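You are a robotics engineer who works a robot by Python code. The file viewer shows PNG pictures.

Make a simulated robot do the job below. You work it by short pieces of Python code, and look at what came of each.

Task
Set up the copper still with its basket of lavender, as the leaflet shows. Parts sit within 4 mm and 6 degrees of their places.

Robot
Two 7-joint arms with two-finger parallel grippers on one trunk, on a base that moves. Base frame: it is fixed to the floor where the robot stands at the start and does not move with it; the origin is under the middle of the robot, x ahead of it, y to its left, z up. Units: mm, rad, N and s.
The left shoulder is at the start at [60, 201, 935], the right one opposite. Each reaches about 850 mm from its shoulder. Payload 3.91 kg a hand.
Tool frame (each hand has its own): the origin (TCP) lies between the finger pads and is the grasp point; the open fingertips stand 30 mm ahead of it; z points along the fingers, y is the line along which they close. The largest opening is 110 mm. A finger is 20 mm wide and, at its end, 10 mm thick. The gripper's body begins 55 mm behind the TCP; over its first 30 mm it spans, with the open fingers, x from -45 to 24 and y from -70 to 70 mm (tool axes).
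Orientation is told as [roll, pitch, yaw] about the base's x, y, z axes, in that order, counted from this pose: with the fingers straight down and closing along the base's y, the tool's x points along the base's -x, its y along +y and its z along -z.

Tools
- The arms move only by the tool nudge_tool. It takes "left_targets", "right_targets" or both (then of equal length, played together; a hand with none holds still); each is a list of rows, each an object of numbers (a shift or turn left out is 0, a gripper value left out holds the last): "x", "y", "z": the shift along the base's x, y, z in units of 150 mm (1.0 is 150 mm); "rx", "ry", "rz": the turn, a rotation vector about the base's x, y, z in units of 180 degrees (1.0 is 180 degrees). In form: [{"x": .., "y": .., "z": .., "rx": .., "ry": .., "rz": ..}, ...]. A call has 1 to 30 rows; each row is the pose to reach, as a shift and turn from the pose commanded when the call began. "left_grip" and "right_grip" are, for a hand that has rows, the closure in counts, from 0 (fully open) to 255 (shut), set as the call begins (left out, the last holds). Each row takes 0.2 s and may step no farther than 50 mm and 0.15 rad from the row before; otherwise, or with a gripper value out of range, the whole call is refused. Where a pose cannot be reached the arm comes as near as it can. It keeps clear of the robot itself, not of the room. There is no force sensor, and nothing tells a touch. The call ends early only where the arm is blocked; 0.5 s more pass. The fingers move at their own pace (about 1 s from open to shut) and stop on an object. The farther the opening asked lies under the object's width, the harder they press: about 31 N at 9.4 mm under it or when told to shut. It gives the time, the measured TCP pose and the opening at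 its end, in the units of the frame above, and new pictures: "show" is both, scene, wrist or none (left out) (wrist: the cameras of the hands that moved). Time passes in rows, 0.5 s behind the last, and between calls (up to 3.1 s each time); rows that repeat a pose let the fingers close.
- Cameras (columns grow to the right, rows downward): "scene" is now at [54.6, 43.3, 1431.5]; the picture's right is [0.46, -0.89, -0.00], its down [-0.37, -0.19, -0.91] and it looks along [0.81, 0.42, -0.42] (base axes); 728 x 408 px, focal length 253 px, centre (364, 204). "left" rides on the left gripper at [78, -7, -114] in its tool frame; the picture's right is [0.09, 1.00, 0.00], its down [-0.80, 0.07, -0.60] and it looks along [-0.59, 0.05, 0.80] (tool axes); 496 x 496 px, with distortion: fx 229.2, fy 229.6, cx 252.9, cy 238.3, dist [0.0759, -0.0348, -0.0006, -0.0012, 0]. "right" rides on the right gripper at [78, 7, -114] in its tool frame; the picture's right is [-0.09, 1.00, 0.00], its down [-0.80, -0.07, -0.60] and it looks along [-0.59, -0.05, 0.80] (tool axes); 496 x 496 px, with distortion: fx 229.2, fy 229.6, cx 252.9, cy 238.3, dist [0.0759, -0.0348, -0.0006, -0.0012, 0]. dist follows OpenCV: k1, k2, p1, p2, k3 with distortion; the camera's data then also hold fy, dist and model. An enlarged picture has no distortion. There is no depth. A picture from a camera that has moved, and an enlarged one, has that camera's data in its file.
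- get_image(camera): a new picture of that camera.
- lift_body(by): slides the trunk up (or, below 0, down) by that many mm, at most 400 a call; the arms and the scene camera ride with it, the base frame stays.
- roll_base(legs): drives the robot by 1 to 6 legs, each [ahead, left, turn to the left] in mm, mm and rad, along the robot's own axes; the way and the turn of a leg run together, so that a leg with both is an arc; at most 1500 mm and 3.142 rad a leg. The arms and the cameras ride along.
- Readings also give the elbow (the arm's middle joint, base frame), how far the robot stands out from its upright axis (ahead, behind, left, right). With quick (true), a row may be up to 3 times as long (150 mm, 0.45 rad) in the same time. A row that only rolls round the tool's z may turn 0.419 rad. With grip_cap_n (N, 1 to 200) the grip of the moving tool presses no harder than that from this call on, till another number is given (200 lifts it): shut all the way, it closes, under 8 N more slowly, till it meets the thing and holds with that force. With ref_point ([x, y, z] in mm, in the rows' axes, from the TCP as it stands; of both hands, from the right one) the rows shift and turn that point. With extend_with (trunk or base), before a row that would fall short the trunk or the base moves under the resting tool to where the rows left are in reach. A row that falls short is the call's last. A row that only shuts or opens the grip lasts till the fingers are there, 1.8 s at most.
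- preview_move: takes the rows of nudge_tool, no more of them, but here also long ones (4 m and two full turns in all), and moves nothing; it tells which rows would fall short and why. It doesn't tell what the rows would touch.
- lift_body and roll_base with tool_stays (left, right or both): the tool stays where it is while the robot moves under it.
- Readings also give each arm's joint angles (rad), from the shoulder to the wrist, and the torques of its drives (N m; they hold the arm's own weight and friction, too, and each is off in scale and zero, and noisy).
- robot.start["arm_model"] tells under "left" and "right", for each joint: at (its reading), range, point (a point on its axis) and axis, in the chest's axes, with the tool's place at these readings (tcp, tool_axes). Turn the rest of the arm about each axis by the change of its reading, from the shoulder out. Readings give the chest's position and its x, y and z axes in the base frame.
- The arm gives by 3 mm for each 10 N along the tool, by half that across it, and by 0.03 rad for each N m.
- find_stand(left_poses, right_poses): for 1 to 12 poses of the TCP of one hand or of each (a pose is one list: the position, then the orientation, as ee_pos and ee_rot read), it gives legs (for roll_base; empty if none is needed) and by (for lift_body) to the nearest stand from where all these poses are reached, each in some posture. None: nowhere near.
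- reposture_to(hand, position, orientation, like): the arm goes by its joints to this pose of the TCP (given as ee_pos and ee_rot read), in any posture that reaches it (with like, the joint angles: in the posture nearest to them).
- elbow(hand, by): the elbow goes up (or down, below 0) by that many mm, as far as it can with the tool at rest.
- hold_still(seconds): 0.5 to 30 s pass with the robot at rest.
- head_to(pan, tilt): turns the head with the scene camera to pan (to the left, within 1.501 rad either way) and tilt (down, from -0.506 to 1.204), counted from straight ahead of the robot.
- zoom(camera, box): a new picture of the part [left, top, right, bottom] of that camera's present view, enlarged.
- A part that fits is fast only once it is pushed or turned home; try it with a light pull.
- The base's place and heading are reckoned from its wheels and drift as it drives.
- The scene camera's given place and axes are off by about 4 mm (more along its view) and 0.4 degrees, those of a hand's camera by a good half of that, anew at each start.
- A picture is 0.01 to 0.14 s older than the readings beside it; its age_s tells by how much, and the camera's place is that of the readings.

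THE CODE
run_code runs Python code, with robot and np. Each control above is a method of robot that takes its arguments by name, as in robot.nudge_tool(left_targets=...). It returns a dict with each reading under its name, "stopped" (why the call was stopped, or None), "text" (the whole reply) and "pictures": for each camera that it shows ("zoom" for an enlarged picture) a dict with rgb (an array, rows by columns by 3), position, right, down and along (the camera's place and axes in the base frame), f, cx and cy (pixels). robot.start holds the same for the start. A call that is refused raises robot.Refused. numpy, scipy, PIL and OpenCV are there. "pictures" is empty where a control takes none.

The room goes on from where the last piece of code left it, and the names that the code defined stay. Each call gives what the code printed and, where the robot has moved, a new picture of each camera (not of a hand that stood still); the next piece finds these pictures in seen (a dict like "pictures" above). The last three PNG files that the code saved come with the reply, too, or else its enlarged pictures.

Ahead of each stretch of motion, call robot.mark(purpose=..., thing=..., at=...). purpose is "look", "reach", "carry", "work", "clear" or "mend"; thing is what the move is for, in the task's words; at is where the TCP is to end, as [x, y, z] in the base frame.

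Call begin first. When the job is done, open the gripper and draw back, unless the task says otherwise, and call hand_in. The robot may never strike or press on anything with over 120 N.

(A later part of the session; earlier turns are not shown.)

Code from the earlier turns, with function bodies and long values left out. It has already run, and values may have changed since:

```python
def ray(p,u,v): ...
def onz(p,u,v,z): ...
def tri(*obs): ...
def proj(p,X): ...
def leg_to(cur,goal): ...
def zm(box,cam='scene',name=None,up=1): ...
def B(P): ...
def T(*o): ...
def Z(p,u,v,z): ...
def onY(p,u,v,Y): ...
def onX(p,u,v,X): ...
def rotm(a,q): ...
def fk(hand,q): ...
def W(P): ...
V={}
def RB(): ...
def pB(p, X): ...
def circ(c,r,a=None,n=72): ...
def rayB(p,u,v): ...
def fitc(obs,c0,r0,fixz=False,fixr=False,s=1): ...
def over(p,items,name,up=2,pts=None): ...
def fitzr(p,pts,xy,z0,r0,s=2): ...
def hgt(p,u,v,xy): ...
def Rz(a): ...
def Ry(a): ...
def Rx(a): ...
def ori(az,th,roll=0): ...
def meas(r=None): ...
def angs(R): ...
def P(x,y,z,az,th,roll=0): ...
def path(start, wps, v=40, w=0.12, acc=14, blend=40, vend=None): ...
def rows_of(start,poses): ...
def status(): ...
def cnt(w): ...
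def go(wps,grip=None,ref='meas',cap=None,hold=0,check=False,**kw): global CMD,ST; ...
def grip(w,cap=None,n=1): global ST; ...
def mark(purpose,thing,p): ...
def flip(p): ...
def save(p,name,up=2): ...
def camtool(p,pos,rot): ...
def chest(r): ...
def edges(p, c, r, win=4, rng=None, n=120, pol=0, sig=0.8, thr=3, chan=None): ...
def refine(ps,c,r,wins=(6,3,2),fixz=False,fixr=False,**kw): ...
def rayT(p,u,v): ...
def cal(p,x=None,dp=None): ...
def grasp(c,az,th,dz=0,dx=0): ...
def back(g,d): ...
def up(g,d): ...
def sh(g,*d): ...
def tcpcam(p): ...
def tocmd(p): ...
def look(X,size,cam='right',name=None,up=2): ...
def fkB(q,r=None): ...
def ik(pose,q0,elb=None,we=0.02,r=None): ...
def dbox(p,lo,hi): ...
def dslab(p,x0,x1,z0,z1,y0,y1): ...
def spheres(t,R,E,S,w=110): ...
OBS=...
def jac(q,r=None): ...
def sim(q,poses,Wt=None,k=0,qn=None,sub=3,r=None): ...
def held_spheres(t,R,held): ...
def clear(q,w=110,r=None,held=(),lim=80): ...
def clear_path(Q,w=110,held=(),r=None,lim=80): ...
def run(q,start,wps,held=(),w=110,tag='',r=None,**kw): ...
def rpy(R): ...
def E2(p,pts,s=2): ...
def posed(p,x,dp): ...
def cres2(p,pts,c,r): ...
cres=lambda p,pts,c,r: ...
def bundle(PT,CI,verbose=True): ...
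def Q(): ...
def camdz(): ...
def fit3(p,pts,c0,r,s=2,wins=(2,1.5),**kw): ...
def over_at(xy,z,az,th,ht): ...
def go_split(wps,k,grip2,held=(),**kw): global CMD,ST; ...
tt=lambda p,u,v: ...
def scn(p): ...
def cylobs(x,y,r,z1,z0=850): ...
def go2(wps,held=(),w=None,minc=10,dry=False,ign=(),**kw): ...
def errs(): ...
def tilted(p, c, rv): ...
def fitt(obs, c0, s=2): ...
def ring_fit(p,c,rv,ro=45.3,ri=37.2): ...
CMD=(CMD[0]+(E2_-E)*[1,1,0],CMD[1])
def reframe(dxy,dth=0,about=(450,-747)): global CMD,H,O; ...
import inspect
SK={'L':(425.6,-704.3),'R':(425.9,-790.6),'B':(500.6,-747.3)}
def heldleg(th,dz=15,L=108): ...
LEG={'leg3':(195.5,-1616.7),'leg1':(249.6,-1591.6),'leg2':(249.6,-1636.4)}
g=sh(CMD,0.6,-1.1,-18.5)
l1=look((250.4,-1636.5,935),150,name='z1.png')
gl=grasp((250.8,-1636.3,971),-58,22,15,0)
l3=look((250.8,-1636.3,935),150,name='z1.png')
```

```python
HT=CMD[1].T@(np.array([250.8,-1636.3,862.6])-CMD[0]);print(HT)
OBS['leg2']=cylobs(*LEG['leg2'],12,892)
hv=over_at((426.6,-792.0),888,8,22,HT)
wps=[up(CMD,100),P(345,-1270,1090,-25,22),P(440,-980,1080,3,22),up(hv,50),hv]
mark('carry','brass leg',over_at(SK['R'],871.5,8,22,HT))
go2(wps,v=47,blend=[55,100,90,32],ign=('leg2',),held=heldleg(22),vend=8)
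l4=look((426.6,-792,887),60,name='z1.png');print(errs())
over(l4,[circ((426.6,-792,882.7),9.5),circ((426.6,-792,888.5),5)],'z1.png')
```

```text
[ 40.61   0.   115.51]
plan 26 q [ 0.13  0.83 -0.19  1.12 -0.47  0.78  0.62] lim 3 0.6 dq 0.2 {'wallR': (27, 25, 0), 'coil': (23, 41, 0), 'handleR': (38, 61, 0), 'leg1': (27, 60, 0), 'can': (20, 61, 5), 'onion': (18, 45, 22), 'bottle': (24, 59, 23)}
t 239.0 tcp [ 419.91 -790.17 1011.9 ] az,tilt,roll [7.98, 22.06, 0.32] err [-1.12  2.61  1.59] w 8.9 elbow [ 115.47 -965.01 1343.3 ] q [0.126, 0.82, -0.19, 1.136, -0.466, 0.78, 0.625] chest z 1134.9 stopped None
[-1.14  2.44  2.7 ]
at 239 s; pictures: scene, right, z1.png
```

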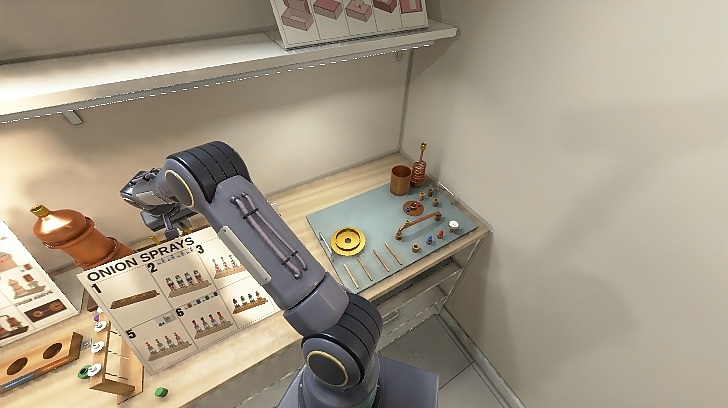

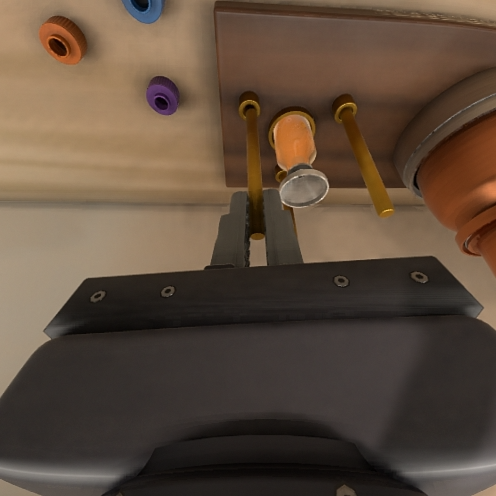

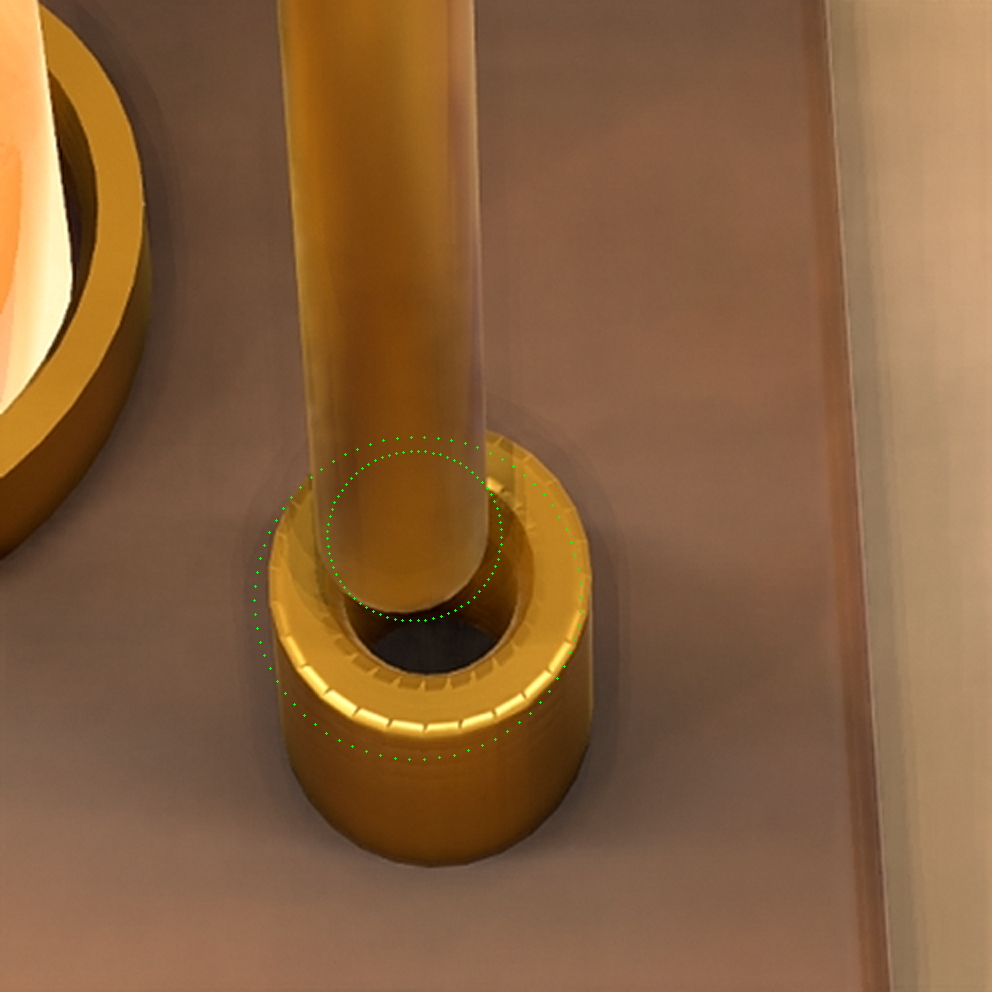

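```python
st=[(269,585),(280,522),(311,477),(488,430),(543,463),(578,512),(592,578),(572,660),(512,718),(430,738),(348,718),(290,660)]
sb=[(287,755),(317,815),(372,854),(436,867),(506,848),(562,800),(589,737)]
lb=[(318,545),(335,580),(366,604),(402,612),(445,601),(475,572),(488,535)]
for z in(881.5,882.5,883.5):print(fitc([E2(l4,st)],np.array([426,-792,z]),9.5,fixz=True))
print('base',fitc([E2(l4,sb)],np.array([426,-792,868.3]),9.5,fixz=True))
for z in(888,888.7):print('leg',fitc([E2(l4,lb)],np.array([426,-792,z]),5,fixz=True))
print(fitc([E2(l4,lb)],np.array([426,-792,888.5]),5,fixz=True)[0]-CMD[0])
```

```text
(array([ 428.35, -792.75,  881.5 ]), np.float64(9.528534333843496), 0.04666508254937244)
(array([ 427.77, -792.81,  882.5 ]), np.float64(9.481548288188606), 0.0464349122555116)
(array([ 427.19, -792.86,  883.5 ]), np.float64(9.434562328869212), 0.04620474412213502)
base (array([ 428.07, -792.64,  868.3 ]), np.float64(9.471018923276617), 0.04239394878561624)
leg (array([ 427.29, -791.35,  888.  ]), np.float64(4.950056443303062), 0.01569832634854617)
leg (array([ 426.88, -791.39,  888.7 ]), np.float64(4.932406660574537), 0.015642352689003488)
[   5.96    1.4  -121.81]
at 239 s; pictures: none, as the robot has not moved
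```

```python
g=sh(CMD,0.8,-1.1,-19)
go2([sh(CMD,0.8,-1.1,-3),g],v=8,acc=5,vend=3,held=heldleg(22),blend=2,ign=('bottle',))
l6=look((427.7,-792.6,945),170,name='z1.png');print(errs());camdz()
```

```text
plan 5 q [ 0.14  0.85 -0.19  1.14 -0.47  0.74  0.63] lim 3 1.1 dq 0.01 {'onion': (30, 45, 0)}
t 240.1 tcp [ 419.51 -790.93  993.1 ] az,tilt,roll [7.91, 22.12, 0.16] err [-2.32  2.96  1.79] w 8.9 elbow [ 120.04 -958.71 1334.9 ] q [0.134, 0.848, -0.197, 1.147, -0.469, 0.742, 0.634] chest z 1134.9 stopped None
[-2.2   2.7   2.97]
cam-cmd [-1.07  1.76  3.46] meas-cmd [-2.32  2.96  1.79] fk-cmd [-3.22  3.37  3.65] tq [-6.21, -15.23, 0.51, -4.17, -0.16, -0.57, 0.04]
at 240 s; pictures: scene, right, z1.png
```

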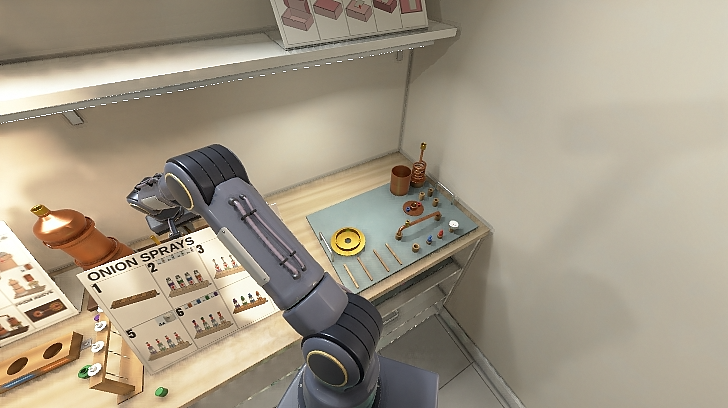

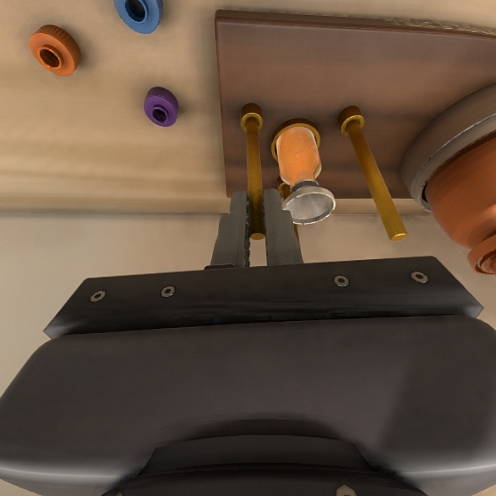

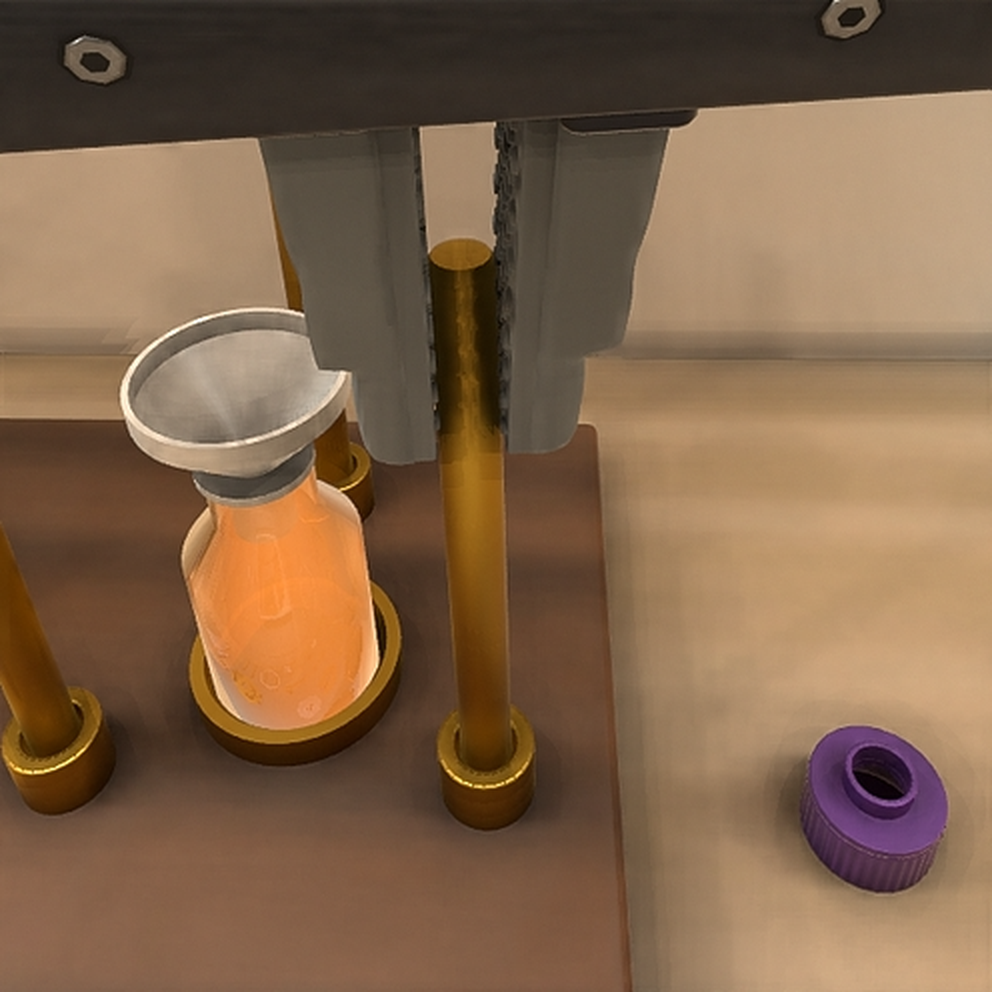

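```python
mark('clear','brass leg',up(CMD,50))
grip(26)
l7=look((427.7,-792.6,945),170,name='z0.png');print(errs())
V['l7R']=l7
V['legsR']=look((450,-747,960),220,name='z2.png')
s3=look((207,-1226,875),190,cam='scene',name='z1.png')
```

```text
t 241.0 tcp [ 419.8  -792.01  992.5 ] az,tilt,roll [8.01, 22.0, 0.11] err [-2.04  1.88  1.19] w 25.9 elbow [ 119.72 -962.73 1332.  ] q [0.138, 0.85, -0.197, 1.145, -0.469, 0.74, 0.632] chest z 1134.8 stopped None
[-1.19  1.61  2.04]
at 241 s; pictures: scene, right, z0.png, z2.png, z1.png
```

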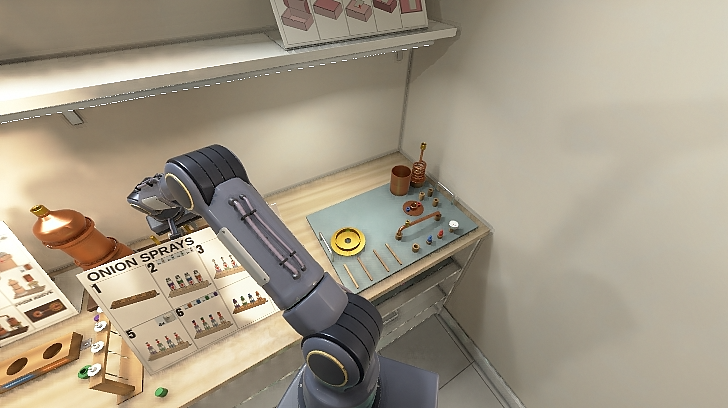

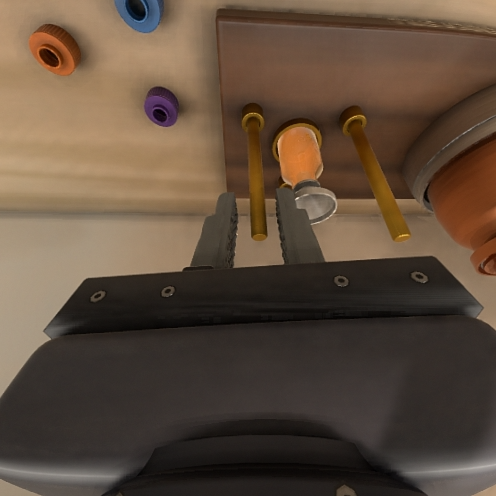

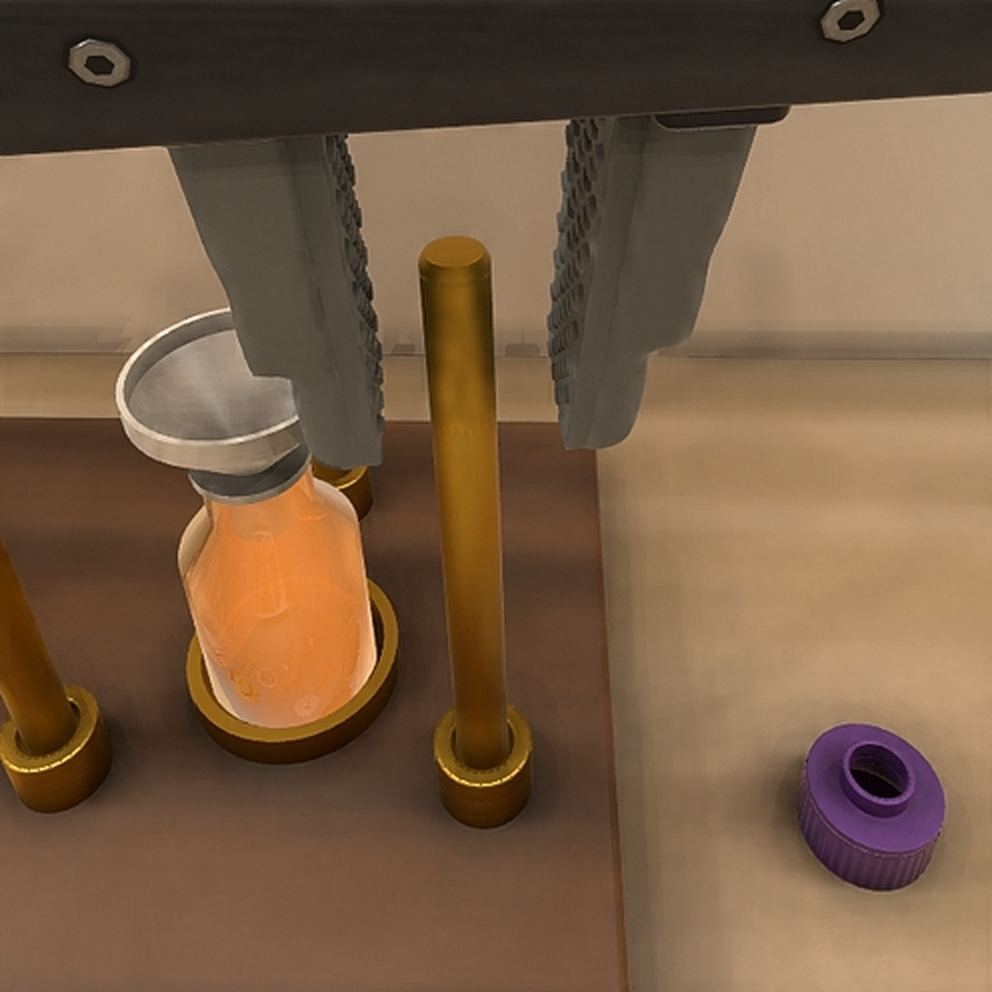

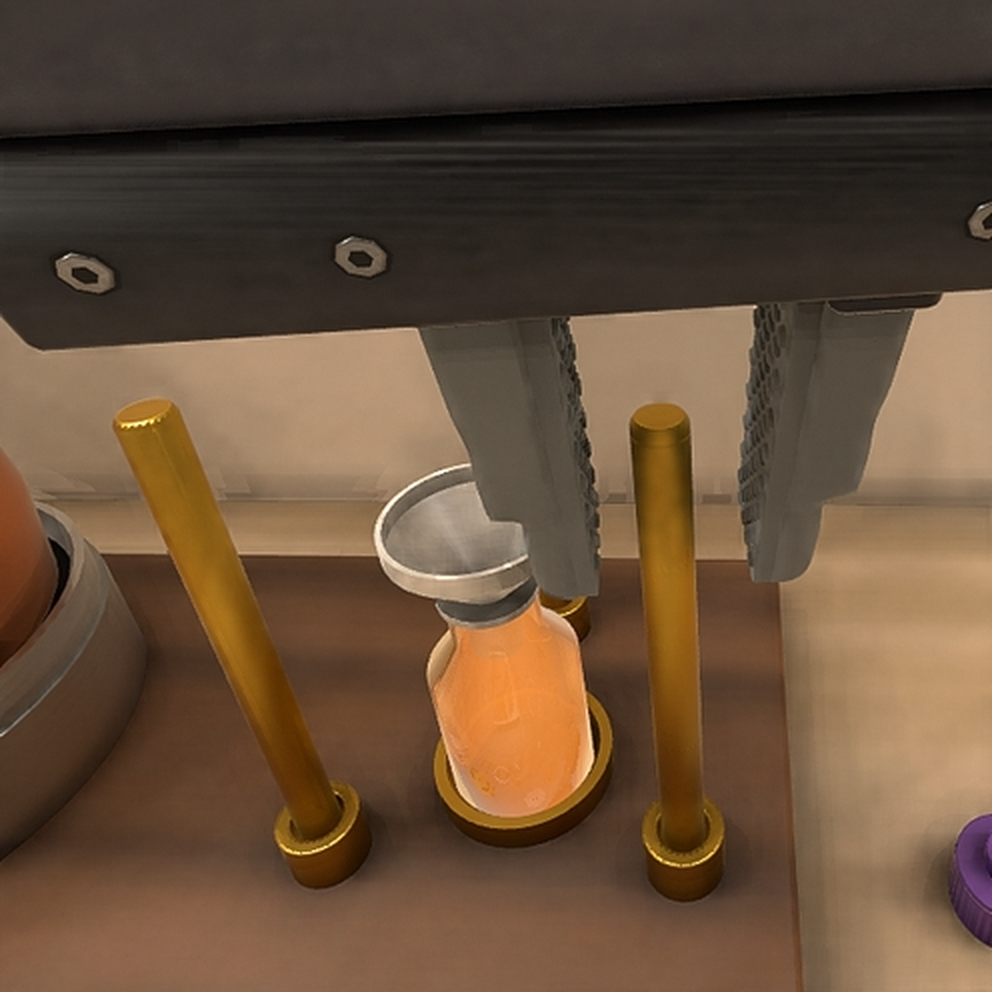

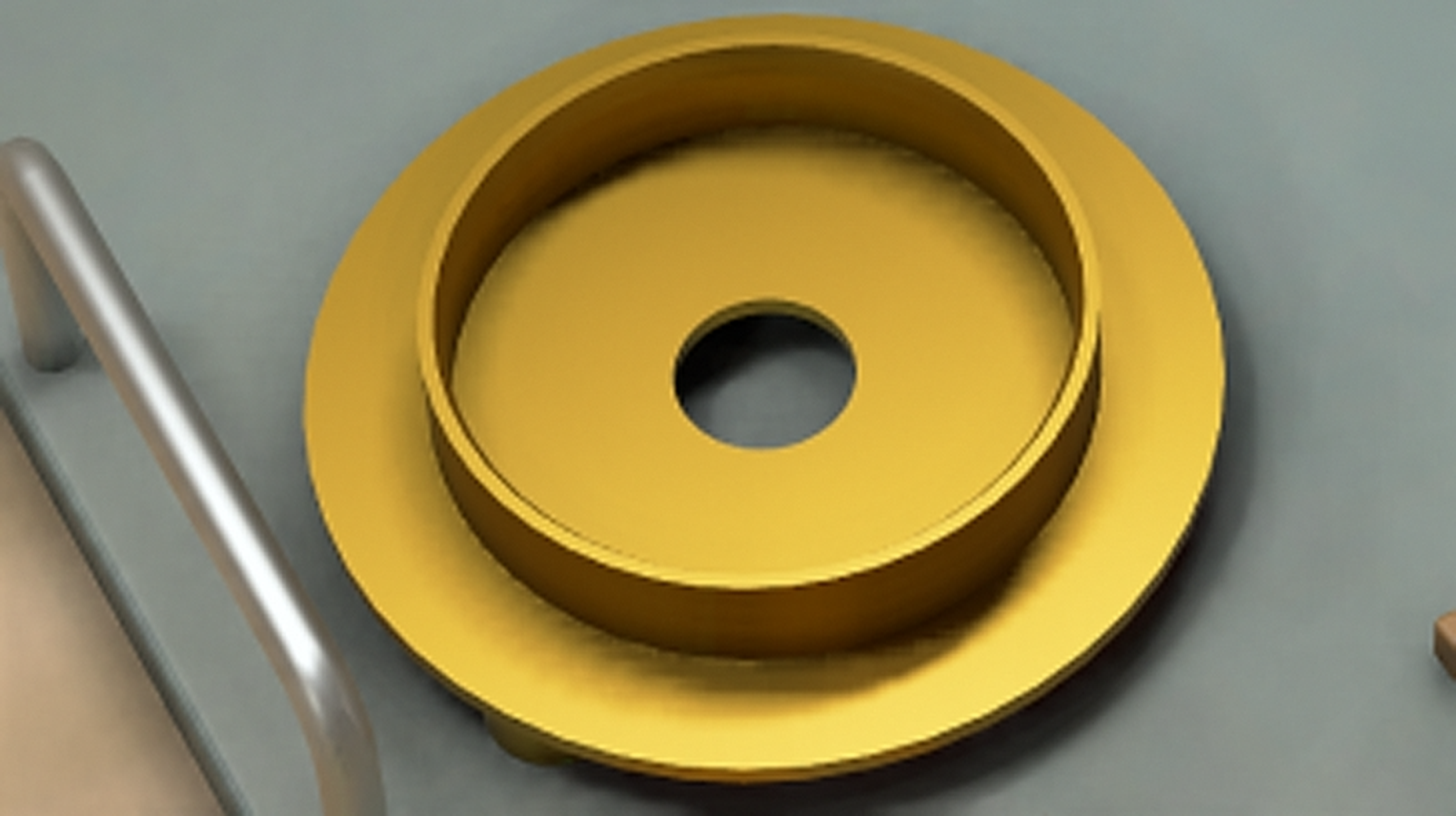

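```python
s3c=scn(s3)
disc=[(303,410),(330,280),(420,155),(560,62),(680,22),(790,13),(930,32),(1070,105),(1180,225),(1225,370),(1190,515),(1090,648),(940,737),(760,770),(600,750),(450,678),(340,550)]
col=[(417,320),(440,230),(510,140),(620,63),(770,31),(920,55),(1030,135),(1085,225),(1102,310),(1070,410),(985,505),(870,568),(740,589),(610,566),(500,492),(435,400)]
cb=[(440,455),(490,550),(590,628),(750,660),(890,640),(1000,575),(1080,460)]
hole=[(672,380),(690,335),(730,306),(770,298),(820,312),(850,345),(857,372),(840,415),(800,443),(760,450),(715,440),(683,412)]
for z in (876,879,882):
    c,r,e=fitc([E2(s3c,disc)],np.array([207,-1226,z]),60,fixz=True);print(z,c,round(r,2),e,'collar top',fitzr(s3c,col,c[:2],895,44)[0],'collar base',fitzr(s3c,cb,c[:2],880,44)[0],'hole',fitzr(s3c,hole,c[:2],880,12)[0])
sk=[(488,725),(500,745),(520,759),(545,765),(570,763)]
print(fitc([E2(s3c,sk)],np.array([180,-1185,863.5]),9.5,fixz=True,fixr=True),fitc([E2(s3c,sk)],np.array([180,-1185,863.5]),9.5,fixz=True))
lg=V['legsR']
print('L top',hgt(lg,145/2,412/2,(427.4,-706)),'R top',hgt(lg,660/2,417/2,(427.7,-792.5)))
print(Z(lg,145/2,412/2,994),Z(lg,660/2,417/2,994),Z(lg,316/2,816/2,882.3),Z(lg,683/2,832/2,882.3))
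print([k for k in V.keys()]);import glob;print(sorted(glob.glob('*.png'))[:80])
```

```text
876 [  205.49 -1228.43   876.  ] 59.83 0.26214391237207857 collar top [892.05  43.64] collar base [874.14  43.01] hole [876.09  11.99]
879 [  203.5  -1227.54   879.  ] 59.58 0.2610272974891976 collar top [894.99  43.46] collar base [877.15  42.83] hole [879.09  11.94]
882 [  201.51 -1226.65   882.  ] 59.33 0.2599109009715752 collar top [897.92  43.28] collar base [880.16  42.65] hole [882.09  11.89]
(array([  181.82, -1185.92,   863.5 ]), 9.5, 0.0617664020656945) (array([  181.43, -1185.27,   863.5 ]), np.float64(8.829419376993501), 0.003920475600985903)
L top [ 427.16 -705.72  994.95] R top [ 427.65 -792.01  993.51]
[ 428.72 -704.39  994.  ] [ 426.86 -792.1   994.  ] [ 427.71 -704.73  882.3 ] [ 426.48 -791.97  882.3 ]
['r1', 's1', 's2', 'sfull', 'rfull', 'lfull', 't1', 't2', 't3', 't4', 't5', 'tfull', 'h1', 'h1b', 's3', 'h2', 'h2b', 'h3', 'p1', 'p1b', 'b1', 'b2', 'p2', 'p2b', 'p2s', 'p3', 'p3b', 'p4', 'g1', 'g1b', 'g2', 'g3', 'g4', 'g5', 'g6', 'c1', 'c1b', 'c2', 'c2s', 'c3', 'c4', 'c5', 'c5b', 'c6', 'c6b', 'c7', 'c8', 'c9', 'k1', 'k1b', 'k2', 'k3', 'k4', 'k5', 'k6', 'k7', 'k8', 'v1', 'v1b', 'v2', 'v3', 'v4', 'v5', 'g7', 'g7b', 'g8', 'g9', 'g10', 'g11', 'g12', 'g13', 'd1', 'd1b', 'd1c', 'd2', 'd3', 'd4', 'd5', 'd6', 'e1', 'e1b', 'e2', 'e2s', 'b3', 'b3b', 'b4', 'b5', 'coilA', 'canA', 'l7R', 'legsR']
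['o.png', 'z0.png', 'z1.png', 'z2.png']
at 241 s; pictures: none, as the robot has not moved
```

```python
b=Z(s3c,53/2,352/2,863.5);print('post',b,'top',hgt(s3c,15/2,165/2,b[:2]))
zt=hgt(s3c,15/2,165/2,b[:2])[2]
print(Z(s3c,100/2,285/2,zt+3),Z(s3c,290/2,630/2,zt+3))
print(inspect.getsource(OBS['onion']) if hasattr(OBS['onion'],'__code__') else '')
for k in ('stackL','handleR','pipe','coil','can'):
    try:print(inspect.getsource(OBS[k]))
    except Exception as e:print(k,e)
```

```text
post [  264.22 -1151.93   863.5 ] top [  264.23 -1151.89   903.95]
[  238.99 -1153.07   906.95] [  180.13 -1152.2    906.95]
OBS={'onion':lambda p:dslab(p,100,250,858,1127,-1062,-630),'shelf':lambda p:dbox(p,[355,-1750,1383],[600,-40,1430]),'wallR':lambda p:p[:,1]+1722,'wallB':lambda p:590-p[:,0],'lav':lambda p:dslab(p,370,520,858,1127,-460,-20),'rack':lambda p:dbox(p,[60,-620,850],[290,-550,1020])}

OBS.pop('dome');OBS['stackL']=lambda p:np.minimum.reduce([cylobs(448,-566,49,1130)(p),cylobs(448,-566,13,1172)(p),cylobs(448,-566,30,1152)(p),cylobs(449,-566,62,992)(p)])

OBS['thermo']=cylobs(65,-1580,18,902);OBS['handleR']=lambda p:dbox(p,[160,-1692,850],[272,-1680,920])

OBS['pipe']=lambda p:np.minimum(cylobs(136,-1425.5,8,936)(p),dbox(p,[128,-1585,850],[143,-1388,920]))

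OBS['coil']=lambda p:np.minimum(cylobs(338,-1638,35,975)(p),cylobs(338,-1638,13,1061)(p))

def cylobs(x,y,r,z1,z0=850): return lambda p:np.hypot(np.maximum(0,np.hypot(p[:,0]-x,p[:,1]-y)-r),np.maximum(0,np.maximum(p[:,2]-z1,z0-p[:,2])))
at 241 s; pictures: none, as the robot has not moved
```

```python
OBS['stR']=cylobs(426,-790.6,5,996)
OBS['handleL']=lambda p:dbox(p,[158,-1156.5,850],[269,-1147.5,909])
for k in('leg1','leg2','leg3'):OBS[k]=cylobs(*LEG[k],12,892)
def heldring(g,c,r,z,rad=4,n=12):
    return [(*(g[1].T@(np.array([c[0]+(r-rad)*np.cos(a),c[1]+(r-rad)*np.sin(a),z])-g[0])),rad) for a in np.linspace(0,2*np.pi,n,endpoint=False)]
PL=(205,-1228.2)
for azp,azq,th in((-40,-40,25),(-40,-40,35),(-30,-30,30),(-100,20,15),(-90,30,20),(-80,40,25),(-70,50,25)):
    gp=grasp((*PL,887),azp,th,24,2)
    wps=[up(CMD,50),P(445,-980,1050,-5,22),P(340,-1240,1030,azp*.7,th),up(gp,60),gp]
    q=run(Q(),CMD,wps,w=102,tag=f'{azp} {azq} {th}',v=46,blend=[22,90,60,30])
    hd=heldring(gp,PL,60,868)
    gq=grasp((451.3,-747.5,887+(996-875)),azq,th,24,2)
    q=run(q,gp,[up(gp,80),P(400,-1230,1040,(azp*2+azq)/3,th),P(450,-950,1075,(azp+azq*4)/5,th),up(gq,45),gq],w=88,tag='   place',v=46,held=hd,blend=[35,90,90,20])
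```

```text
-40 -40 25 19 q [ 0.37  0.55 -0.95  2.21 -0.67 -0.21  1.1 ] E [   91. -1057.  1384.] err 0.0 lim 3 0.43 dq 0.27 {'onion': (-4, 45, 9), 'bottle': (12, 51, 0), 'stL': (14, 51, 0), 'stR': (17, 51, 3), 'handleL': (10, 52, 18)}
   place 21 q [ 0.02  1.26 -0.5   0.33 -0.3   1.42  1.34] E [ 122. -864. 1230.] err 0.0 lim 3 0.21 dq 0.25 {'handleL': (12, 58, 0), 'onion': (39, 45, 7), 'stR': (-3, 63, 19), 'stB': (-3, 55, 19), 'stL': (-3, 59, 19), 'stackL': (33, 44, 19), 'bottle': (43, 61, 20)}
-40 -40 35 19 q [ 0.18  0.81 -1.17  2.31 -0.43 -0.52  1.09] E [ 120. -977. 1338.] err 0.0 lim 3 0.33 dq 0.34 {'onion': (-5, 45, 9), 'bottle': (12, 51, 0), 'stL': (14, 51, 0), 'stR': (17, 51, 3), 'handleL': (7, 53, 18)}
   place 21 q [-0.09  1.27 -0.7   0.48 -0.3   1.3   1.43] E [  97. -839. 1240.] err 0.0 lim 3 0.33 dq 0.22 {'handleL': (12, 58, 0), 'onion': (36, 45, 7), 'stR': (-3, 63, 19), 'stB': (-3, 55, 20), 'stL': (-3, 59, 19), 'stackL': (24, 44, 18), 'bottle': (43, 61, 20)}
-30 -30 30 19 q [ 0.45  0.54 -0.91  2.28 -0.48 -0.41  0.72] E [   95. -1070.  1381.] err 0.0 lim 3 0.36 dq 0.32 {'onion': (-2, 45, 9), 'bottle': (12, 51, 0), 'stL': (14, 51, 0), 'stR': (17, 51, 3), 'handleL': (4, 52, 18)}
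   place 21 q [-0.1   1.17 -0.65  0.64 -0.26  1.16  1.24] E [  95. -854. 1271.] err 0.0 lim 3 0.36 dq 0.23 {'handleL': (11, 52, 0), 'onion': (27, 45, 8), 'stR': (-3, 63, 19), 'stB': (-3, 55, 19), 'stL': (-3, 59, 19), 'stackL': (36, 44, 18), 'bottle': (43, 61, 20)}
-100 20 15 23 q [ 0.52  0.52 -0.7   1.93 -0.21  0.45  1.64] E [   92. -1085.  1382.] err 0.0 lim 3 0.72 dq 0.14 {'onion': (21, 45, 2), 'bottle': (12, 51, 0), 'stL': (14, 51, 0), 'stR': (18, 51, 3), 'handleL': (44, 49, 22)}
   place 24 q [ 0.18  1.02 -0.09  0.65 -0.33  1.14  0.26] E [ 142. -938. 1283.] err 0.0 lim 3 0.57 dq 0.15 {'onion': (23, 45, 3), 'handleL': (12, 58, 0), 'stR': (-3, 59, 22), 'stB': (-3, 63, 23), 'stL': (-3, 55, 22), 'bottle': (43, 57, 23)}
-90 30 20 22 q [ 0.42  0.55 -0.78  1.99 -0.39  0.36  1.69] E [   95. -1065.  1381.] err 0.0 lim 3 0.66 dq 0.16 {'onion': (11, 45, 18), 'bottle': (12, 51, 0), 'stL': (14, 51, 0), 'stR': (17, 51, 3)}
   place 24 q [ 0.22  0.94 -0.03  0.82 -0.37  0.97  0.11] E [ 139. -961. 1303.] err 0.0 lim 3 0.66 dq 0.16 {'onion': (9, 45, 2), 'handleL': (12, 58, 0), 'stR': (-3, 59, 22), 'stB': (-3, 63, 23), 'stL': (-3, 55, 22), 'bottle': (43, 57, 23)}
-80 40 25 20 q [ 0.29  0.61 -0.9   2.06 -0.57  0.24  1.77] E [   98. -1034.  1377.] err 0.0 lim 3 0.59 dq 0.2 {'onion': (1, 45, 17), 'bottle': (12, 51, 0), 'stL': (14, 51, 0), 'stR': (18, 51, 3), 'handleL': (36, 53, 19)}
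   place 24 q [ 0.29  0.88  0.07  0.95 -0.38  0.82 -0.07] E [ 142. -987. 1313.] err 0.0 lim 3 0.59 dq 0.19 {'onion': (1, 45, 1), 'handleL': (12, 58, 0), 'stR': (-3, 59, 22), 'stB': (-3, 63, 23), 'stL': (-3, 55, 22), 'bottle': (43, 57, 23)}
-70 50 25 19 q [ 0.27  0.61 -0.94  2.11 -0.66  0.11  1.69] E [   96. -1031.  1378.] err 0.0 lim 3 0.54 dq 0.23 {'onion': (3, 45, 9), 'bottle': (12, 51, 0), 'stL': (14, 51, 0), 'stR': (18, 51, 3), 'handleL': (28, 53, 18)}
   place 24 q [ 0.35  0.89  0.15  0.91 -0.34  0.86 -0.3 ] E [ 150. -998. 1304.] err 0.0 lim 3 0.54 dq 0.21 {'onion': (7, 45, 0), 'handleL': (12, 58, 0), 'stR': (-3, 59, 22), 'stB': (-3, 63, 23), 'stL': (-3, 55, 22), 'bottle': (43, 57, 23)}
at 241 s; pictures: none, as the robot has not moved
```

```python
gp=grasp((*PL,887),-100,15,24,2)
mark('reach','brass plate',gp)
go2([up(CMD,55),P(445,-985,1052,-8,20),P(330,-1245,1025,-70,15),up(gp,70),up(gp,35)],v=46,blend=[22,90,60,30],grip=102,ign=('stR','bottle'),vend=10)
p1=look((*PL,878),165,name='z1.png');print(errs())
p1s=look((181,-1186,868),50,name='z0.png')
p1t=look((255,-1228,868),50,name='z2.png')
```

```text
plan 23 q [ 0.46  0.42 -0.74  1.93 -0.27  0.55  1.66] lim 3 0.72 dq 0.14 {'onion': (19, 45, 11), 'stL': (14, 51, 0), 'stR': (21, 51, 3)}
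t 246.1 tcp [  204.96 -1222.1    946.8 ] az,tilt,roll [-100.23, 15.24, -0.06] err [-0.78  1.88  1.1 ] w 101.9 elbow [   62.41 -1089.05  1403.9 ] q [0.445, 0.415, -0.747, 1.941, -0.271, 0.548, 1.672] chest z 1135.7 stopped None
[-0.66  0.92  1.31]
at 246 s; pictures: scene, right, z1.png, z0.png, z2.png
```

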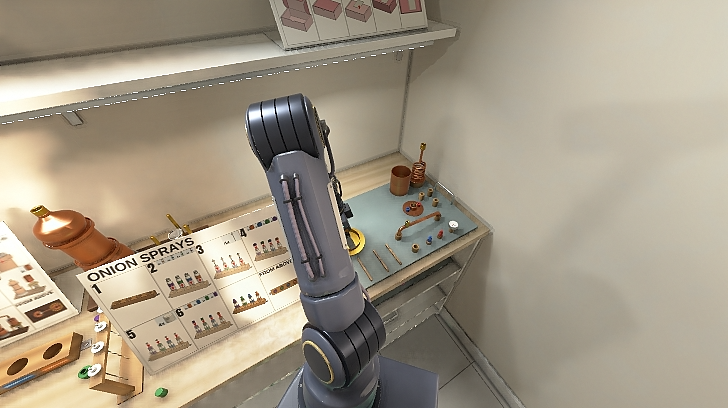

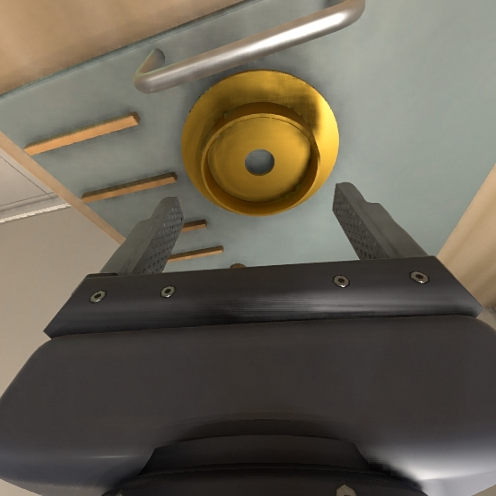

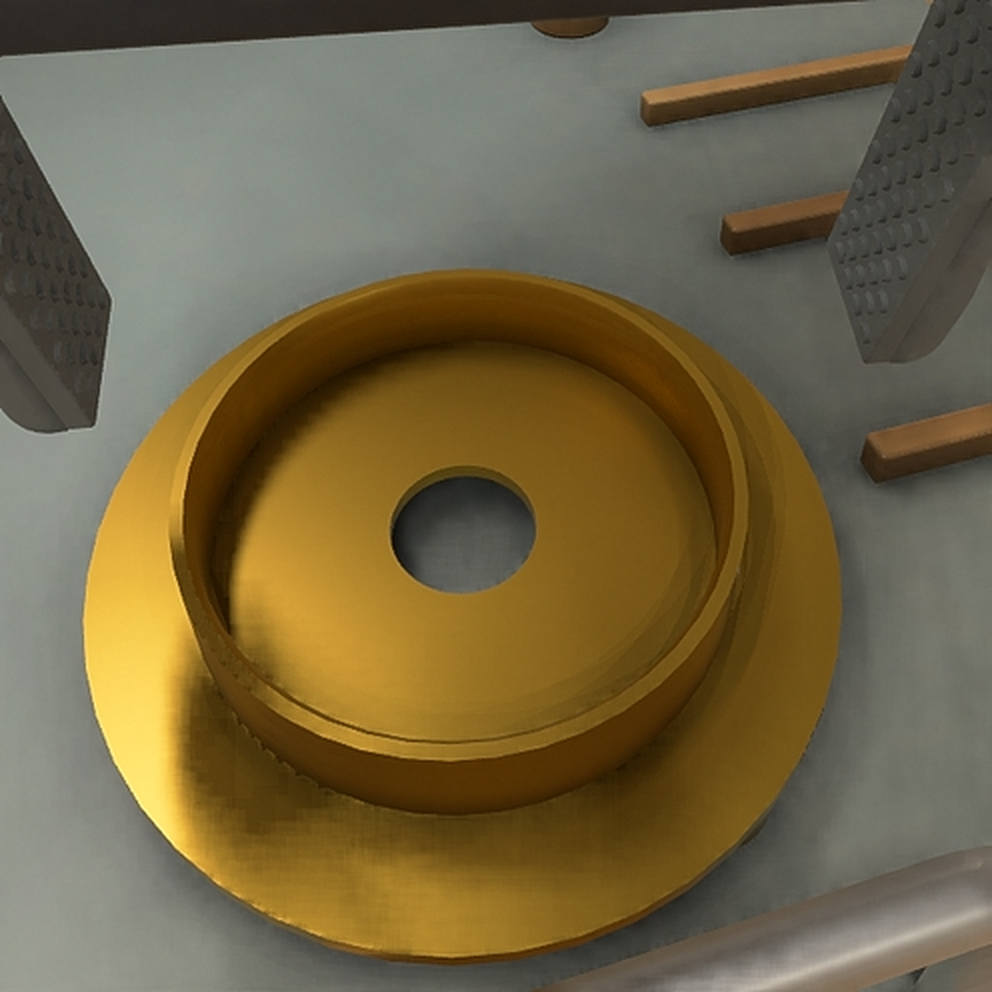

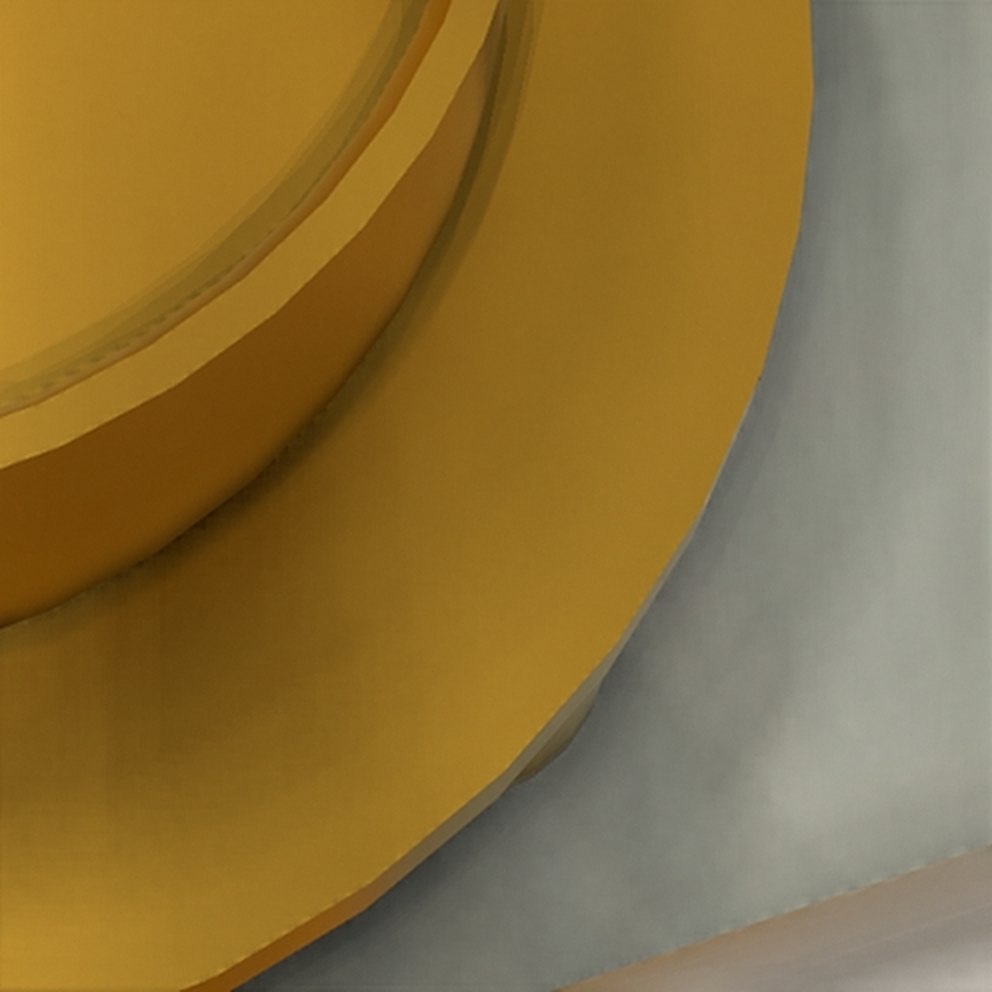

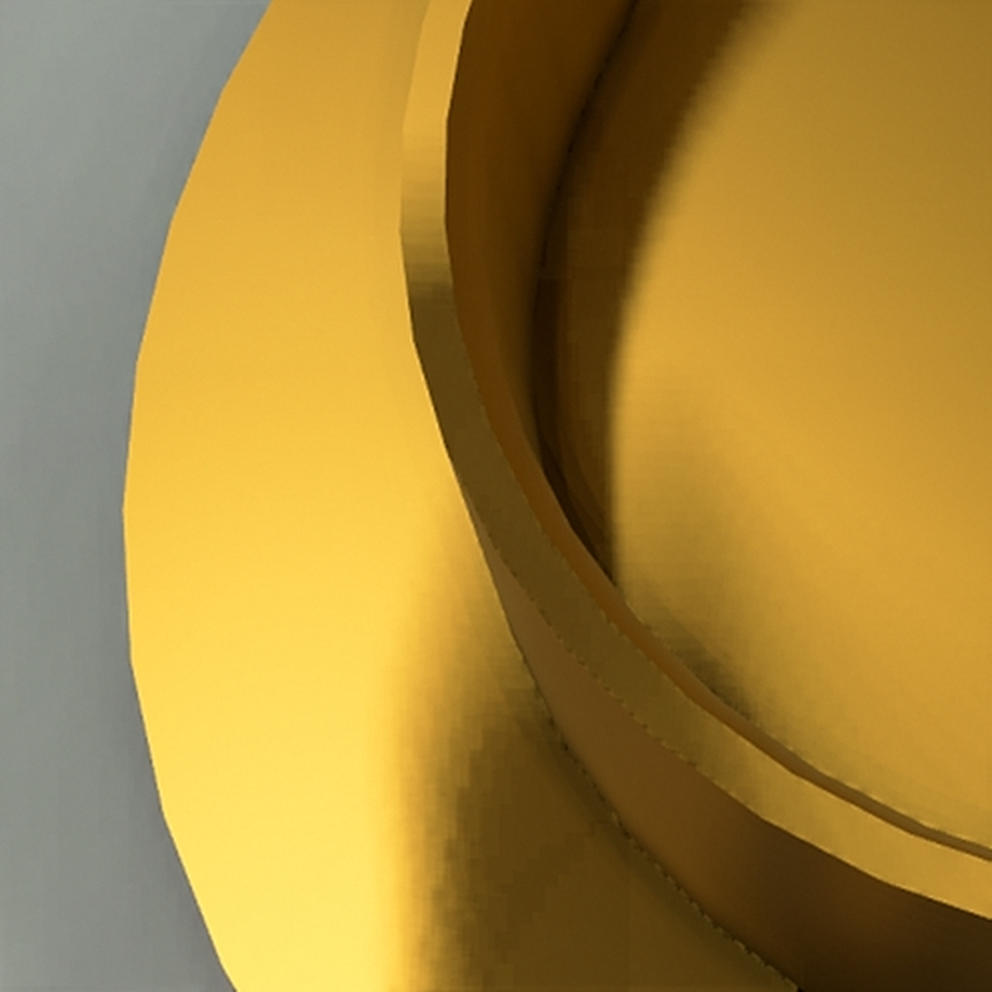

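```python
disc=[(84,625),(100,525),(140,447),(205,373),(680,330),(745,382),(800,452),(833,535),(842,610),(820,720),(770,805),(700,873),(600,930),(460,958),(330,940),(220,885),(140,800),(98,715)]
col=[(169,530),(185,445),(225,378),(290,320),(370,283),(465,268),(560,283),(640,322),(700,378),(738,448),(748,520),(730,600),(680,675),(590,735),(455,761),(330,740),(240,685),(187,610)]
hole=[(390,533),(398,500),(425,474),(463,465),(500,473),(527,495),(536,527),(527,562),(500,586),(463,594),(425,585),(399,563)]
c,r,e=fitc([E2(p1,disc)],np.array([205,-1228,876]),60,fixz=True);print(c,r,e)
c,e=fit3(p1,disc,(205,-1228,876),60,wins=(3,2));print('fix r',c,e)
cc=fitzr(p1,col,c[:2],893,43.6);print('collar',cc,'hole',fitzr(p1,hole,c[:2],876,12))
print(fit3(p1,col,(205,-1228,893),43.5,wins=None))
sk=[(601,682),(590,715),(572,743),(545,768),(520,784)]
for z in(861,862.3,864):
  for rr in(8.5,9,9.5):
    k,_,e=fitc([E2(p1s,sk)],np.array([180,-1185,z]),rr,fixz=True,fixr=True);d=k-c;print(z,rr,k,round(np.degrees(np.arctan2(d[1],d[0])),2),round(np.hypot(*d[:2]),2),round(e,2))
for pp,vs in((p1s,[(813,95),(798,235),(760,375),(697,520),(610,655),(505,772),(360,890)]),(p1t,[(217,108),(173,216),(137,360),(124,515),(132,662),(163,810)])):
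    print([round(float(np.degrees(np.arctan2(*(Z(pp,u/2,v/2,c[2])-c)[1::-1]))),1) for u,v in vs])
```

```text
[  209.32 -1228.3    876.  ] 58.19501907281971 0.15410681859234673
fix r [  208.82 -1231.53   871.95] 0.13
collar (array([887.18,  44.16]), np.float64(0.6090429063390133)) hole (array([871.66,  12.1 ]), np.float64(0.2755269486957835))
(array([  209.04, -1230.  ,   889.34]), 0.3)
861 8.5 [  183.28 -1187.35   861.  ] 120.03 51.03 0.01
861 9 [  183.53 -1187.81   861.  ] 120.05 50.51 0.02
861 9.5 [  183.78 -1188.26   861.  ] 120.06 49.99 0.03
862.3 8.5 [  183.66 -1186.94   862.3 ] 119.44 51.2 0.01
862.3 9 [  183.9 -1187.4   862.3] 119.45 50.68 0.02
862.3 9.5 [  184.15 -1187.85   862.3 ] 119.46 50.17 0.03
864 8.5 [  184.14 -1186.4    864.  ] 118.67 51.43 0.02
864 9 [  184.39 -1186.86   864.  ] 118.68 50.92 0.02
864 9.5 [  184.64 -1187.31   864.  ] 118.68 50.4 0.03
[150.0, 142.4, 134.9, 127.2, 119.7, 112.6, 104.6]
[-21.4, -15.2, -7.5, 0.4, 7.7, 14.9]
at 246 s; pictures: none, as the robot has not moved
```

```python
gp=grasp((208.6,-1231.2,882.6),-100,15,24,2)
mark('reach','brass plate',gp)
go2([gp],v=30,vend=7)
p2=look((208.6,-1231.2,878),165,name='z1.png');print(errs())
over(p2,[circ((208.6,-1231.2,872.3),60),circ((208.6,-1231.2,888.3),44)],'z1.png')
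```

```text
plan 5 q [ 0.55  0.53 -0.68  1.92 -0.21  0.45  1.64] lim 3 0.72 dq 0.04 {'onion': (30, 45, 0)}
t 247.5 tcp [  208.34 -1225.93   906.8 ] az,tilt,roll [-100.03, 15.18, -0.17] err [-1.    1.06  0.5 ] w 101.9 elbow [   94.18 -1088.6   1380.2 ] q [0.532, 0.531, -0.691, 1.92, -0.209, 0.45, 1.642] chest z 1135.7 stopped None
[-0.78  1.07  1.16]
at 247 s; pictures: scene, right, z1.png
```

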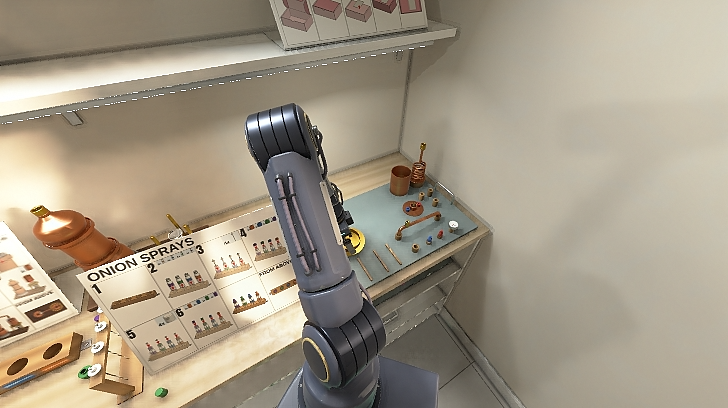

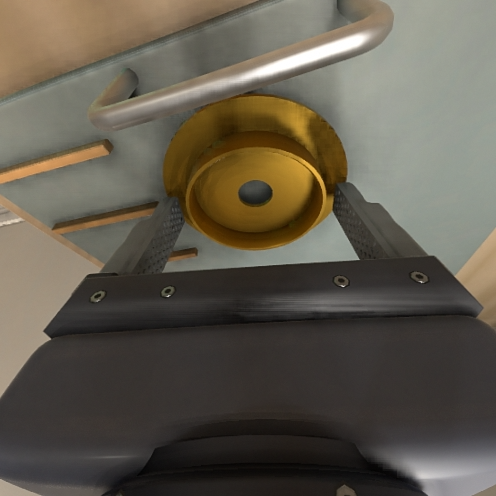

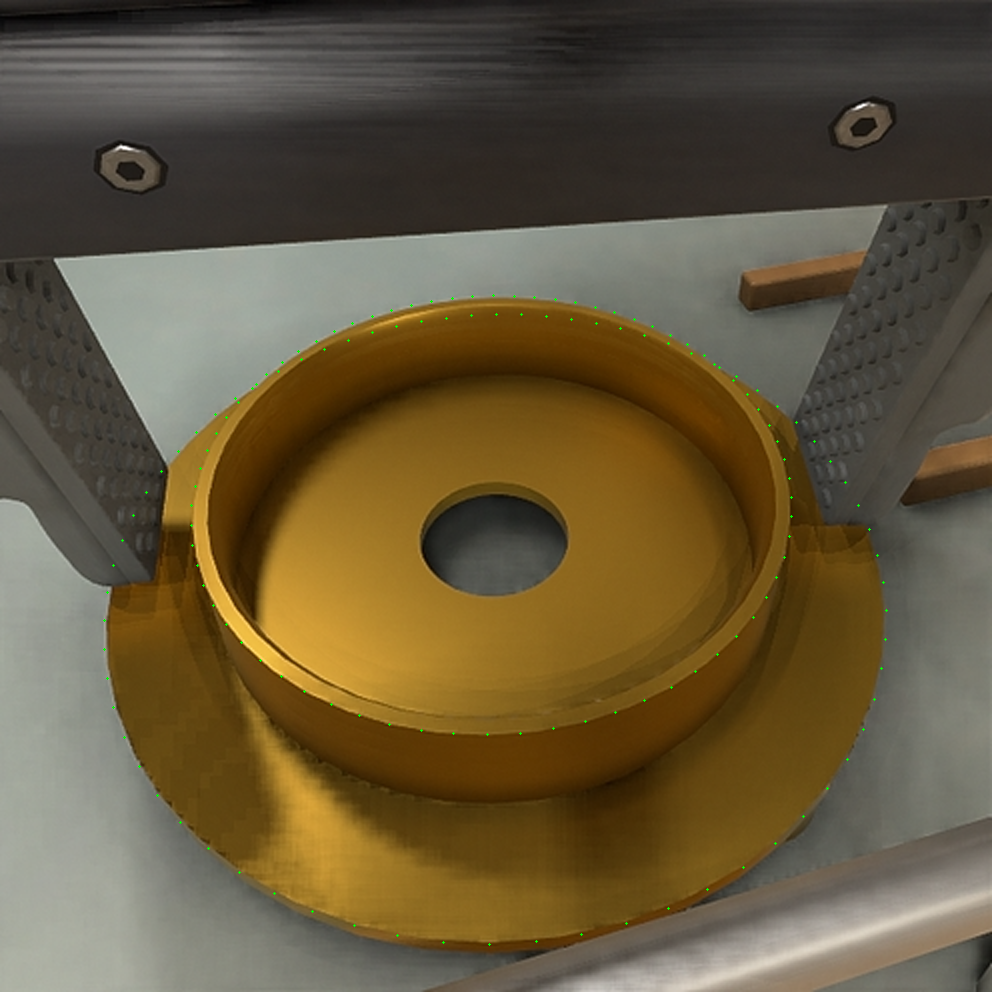

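```python
grip(70,cap=30)
p3=look((208.6,-1231.2,878),165,name='z1.png');print(errs())
p3s=look((183.6,-1188,866),45,name='z0.png')
c,e=fit3(p3,pB(p3,circ((208.6,-1231.2,872.3),60,np.radians(np.linspace(5,155,12))))*2,(208.6,-1231.2,872.3),59.85,wins=(3,2));print(c,e)
ch=refine(p3,np.array([208.6,-1231.2,872.3]),12,wins=(3,2),fixz=True);print(ch[:3])
over(p3,[circ(c,59.85),circ(c+[0,0,16],44),circ(c,12)],'z1.png')
```

```text
t 248.2 tcp [  209.89 -1224.96   907.8 ] az,tilt,roll [-100.1, 15.3, -0.22] err [0.55 2.03 1.5 ] w 87.4 elbow [   95.19 -1084.91  1380.9 ] q [0.531, 0.532, -0.691, 1.916, -0.209, 0.456, 1.644] chest z 1135.7 stopped None
[0.6  1.94 1.97]
[  208.45 -1231.83   872.  ] 0.3
(array([  208.64, -1231.5 ,   872.3 ]), np.float64(11.841027029033528), 0.03487869634810619)
at 248 s; pictures: scene, right, z0.png, z1.png
```

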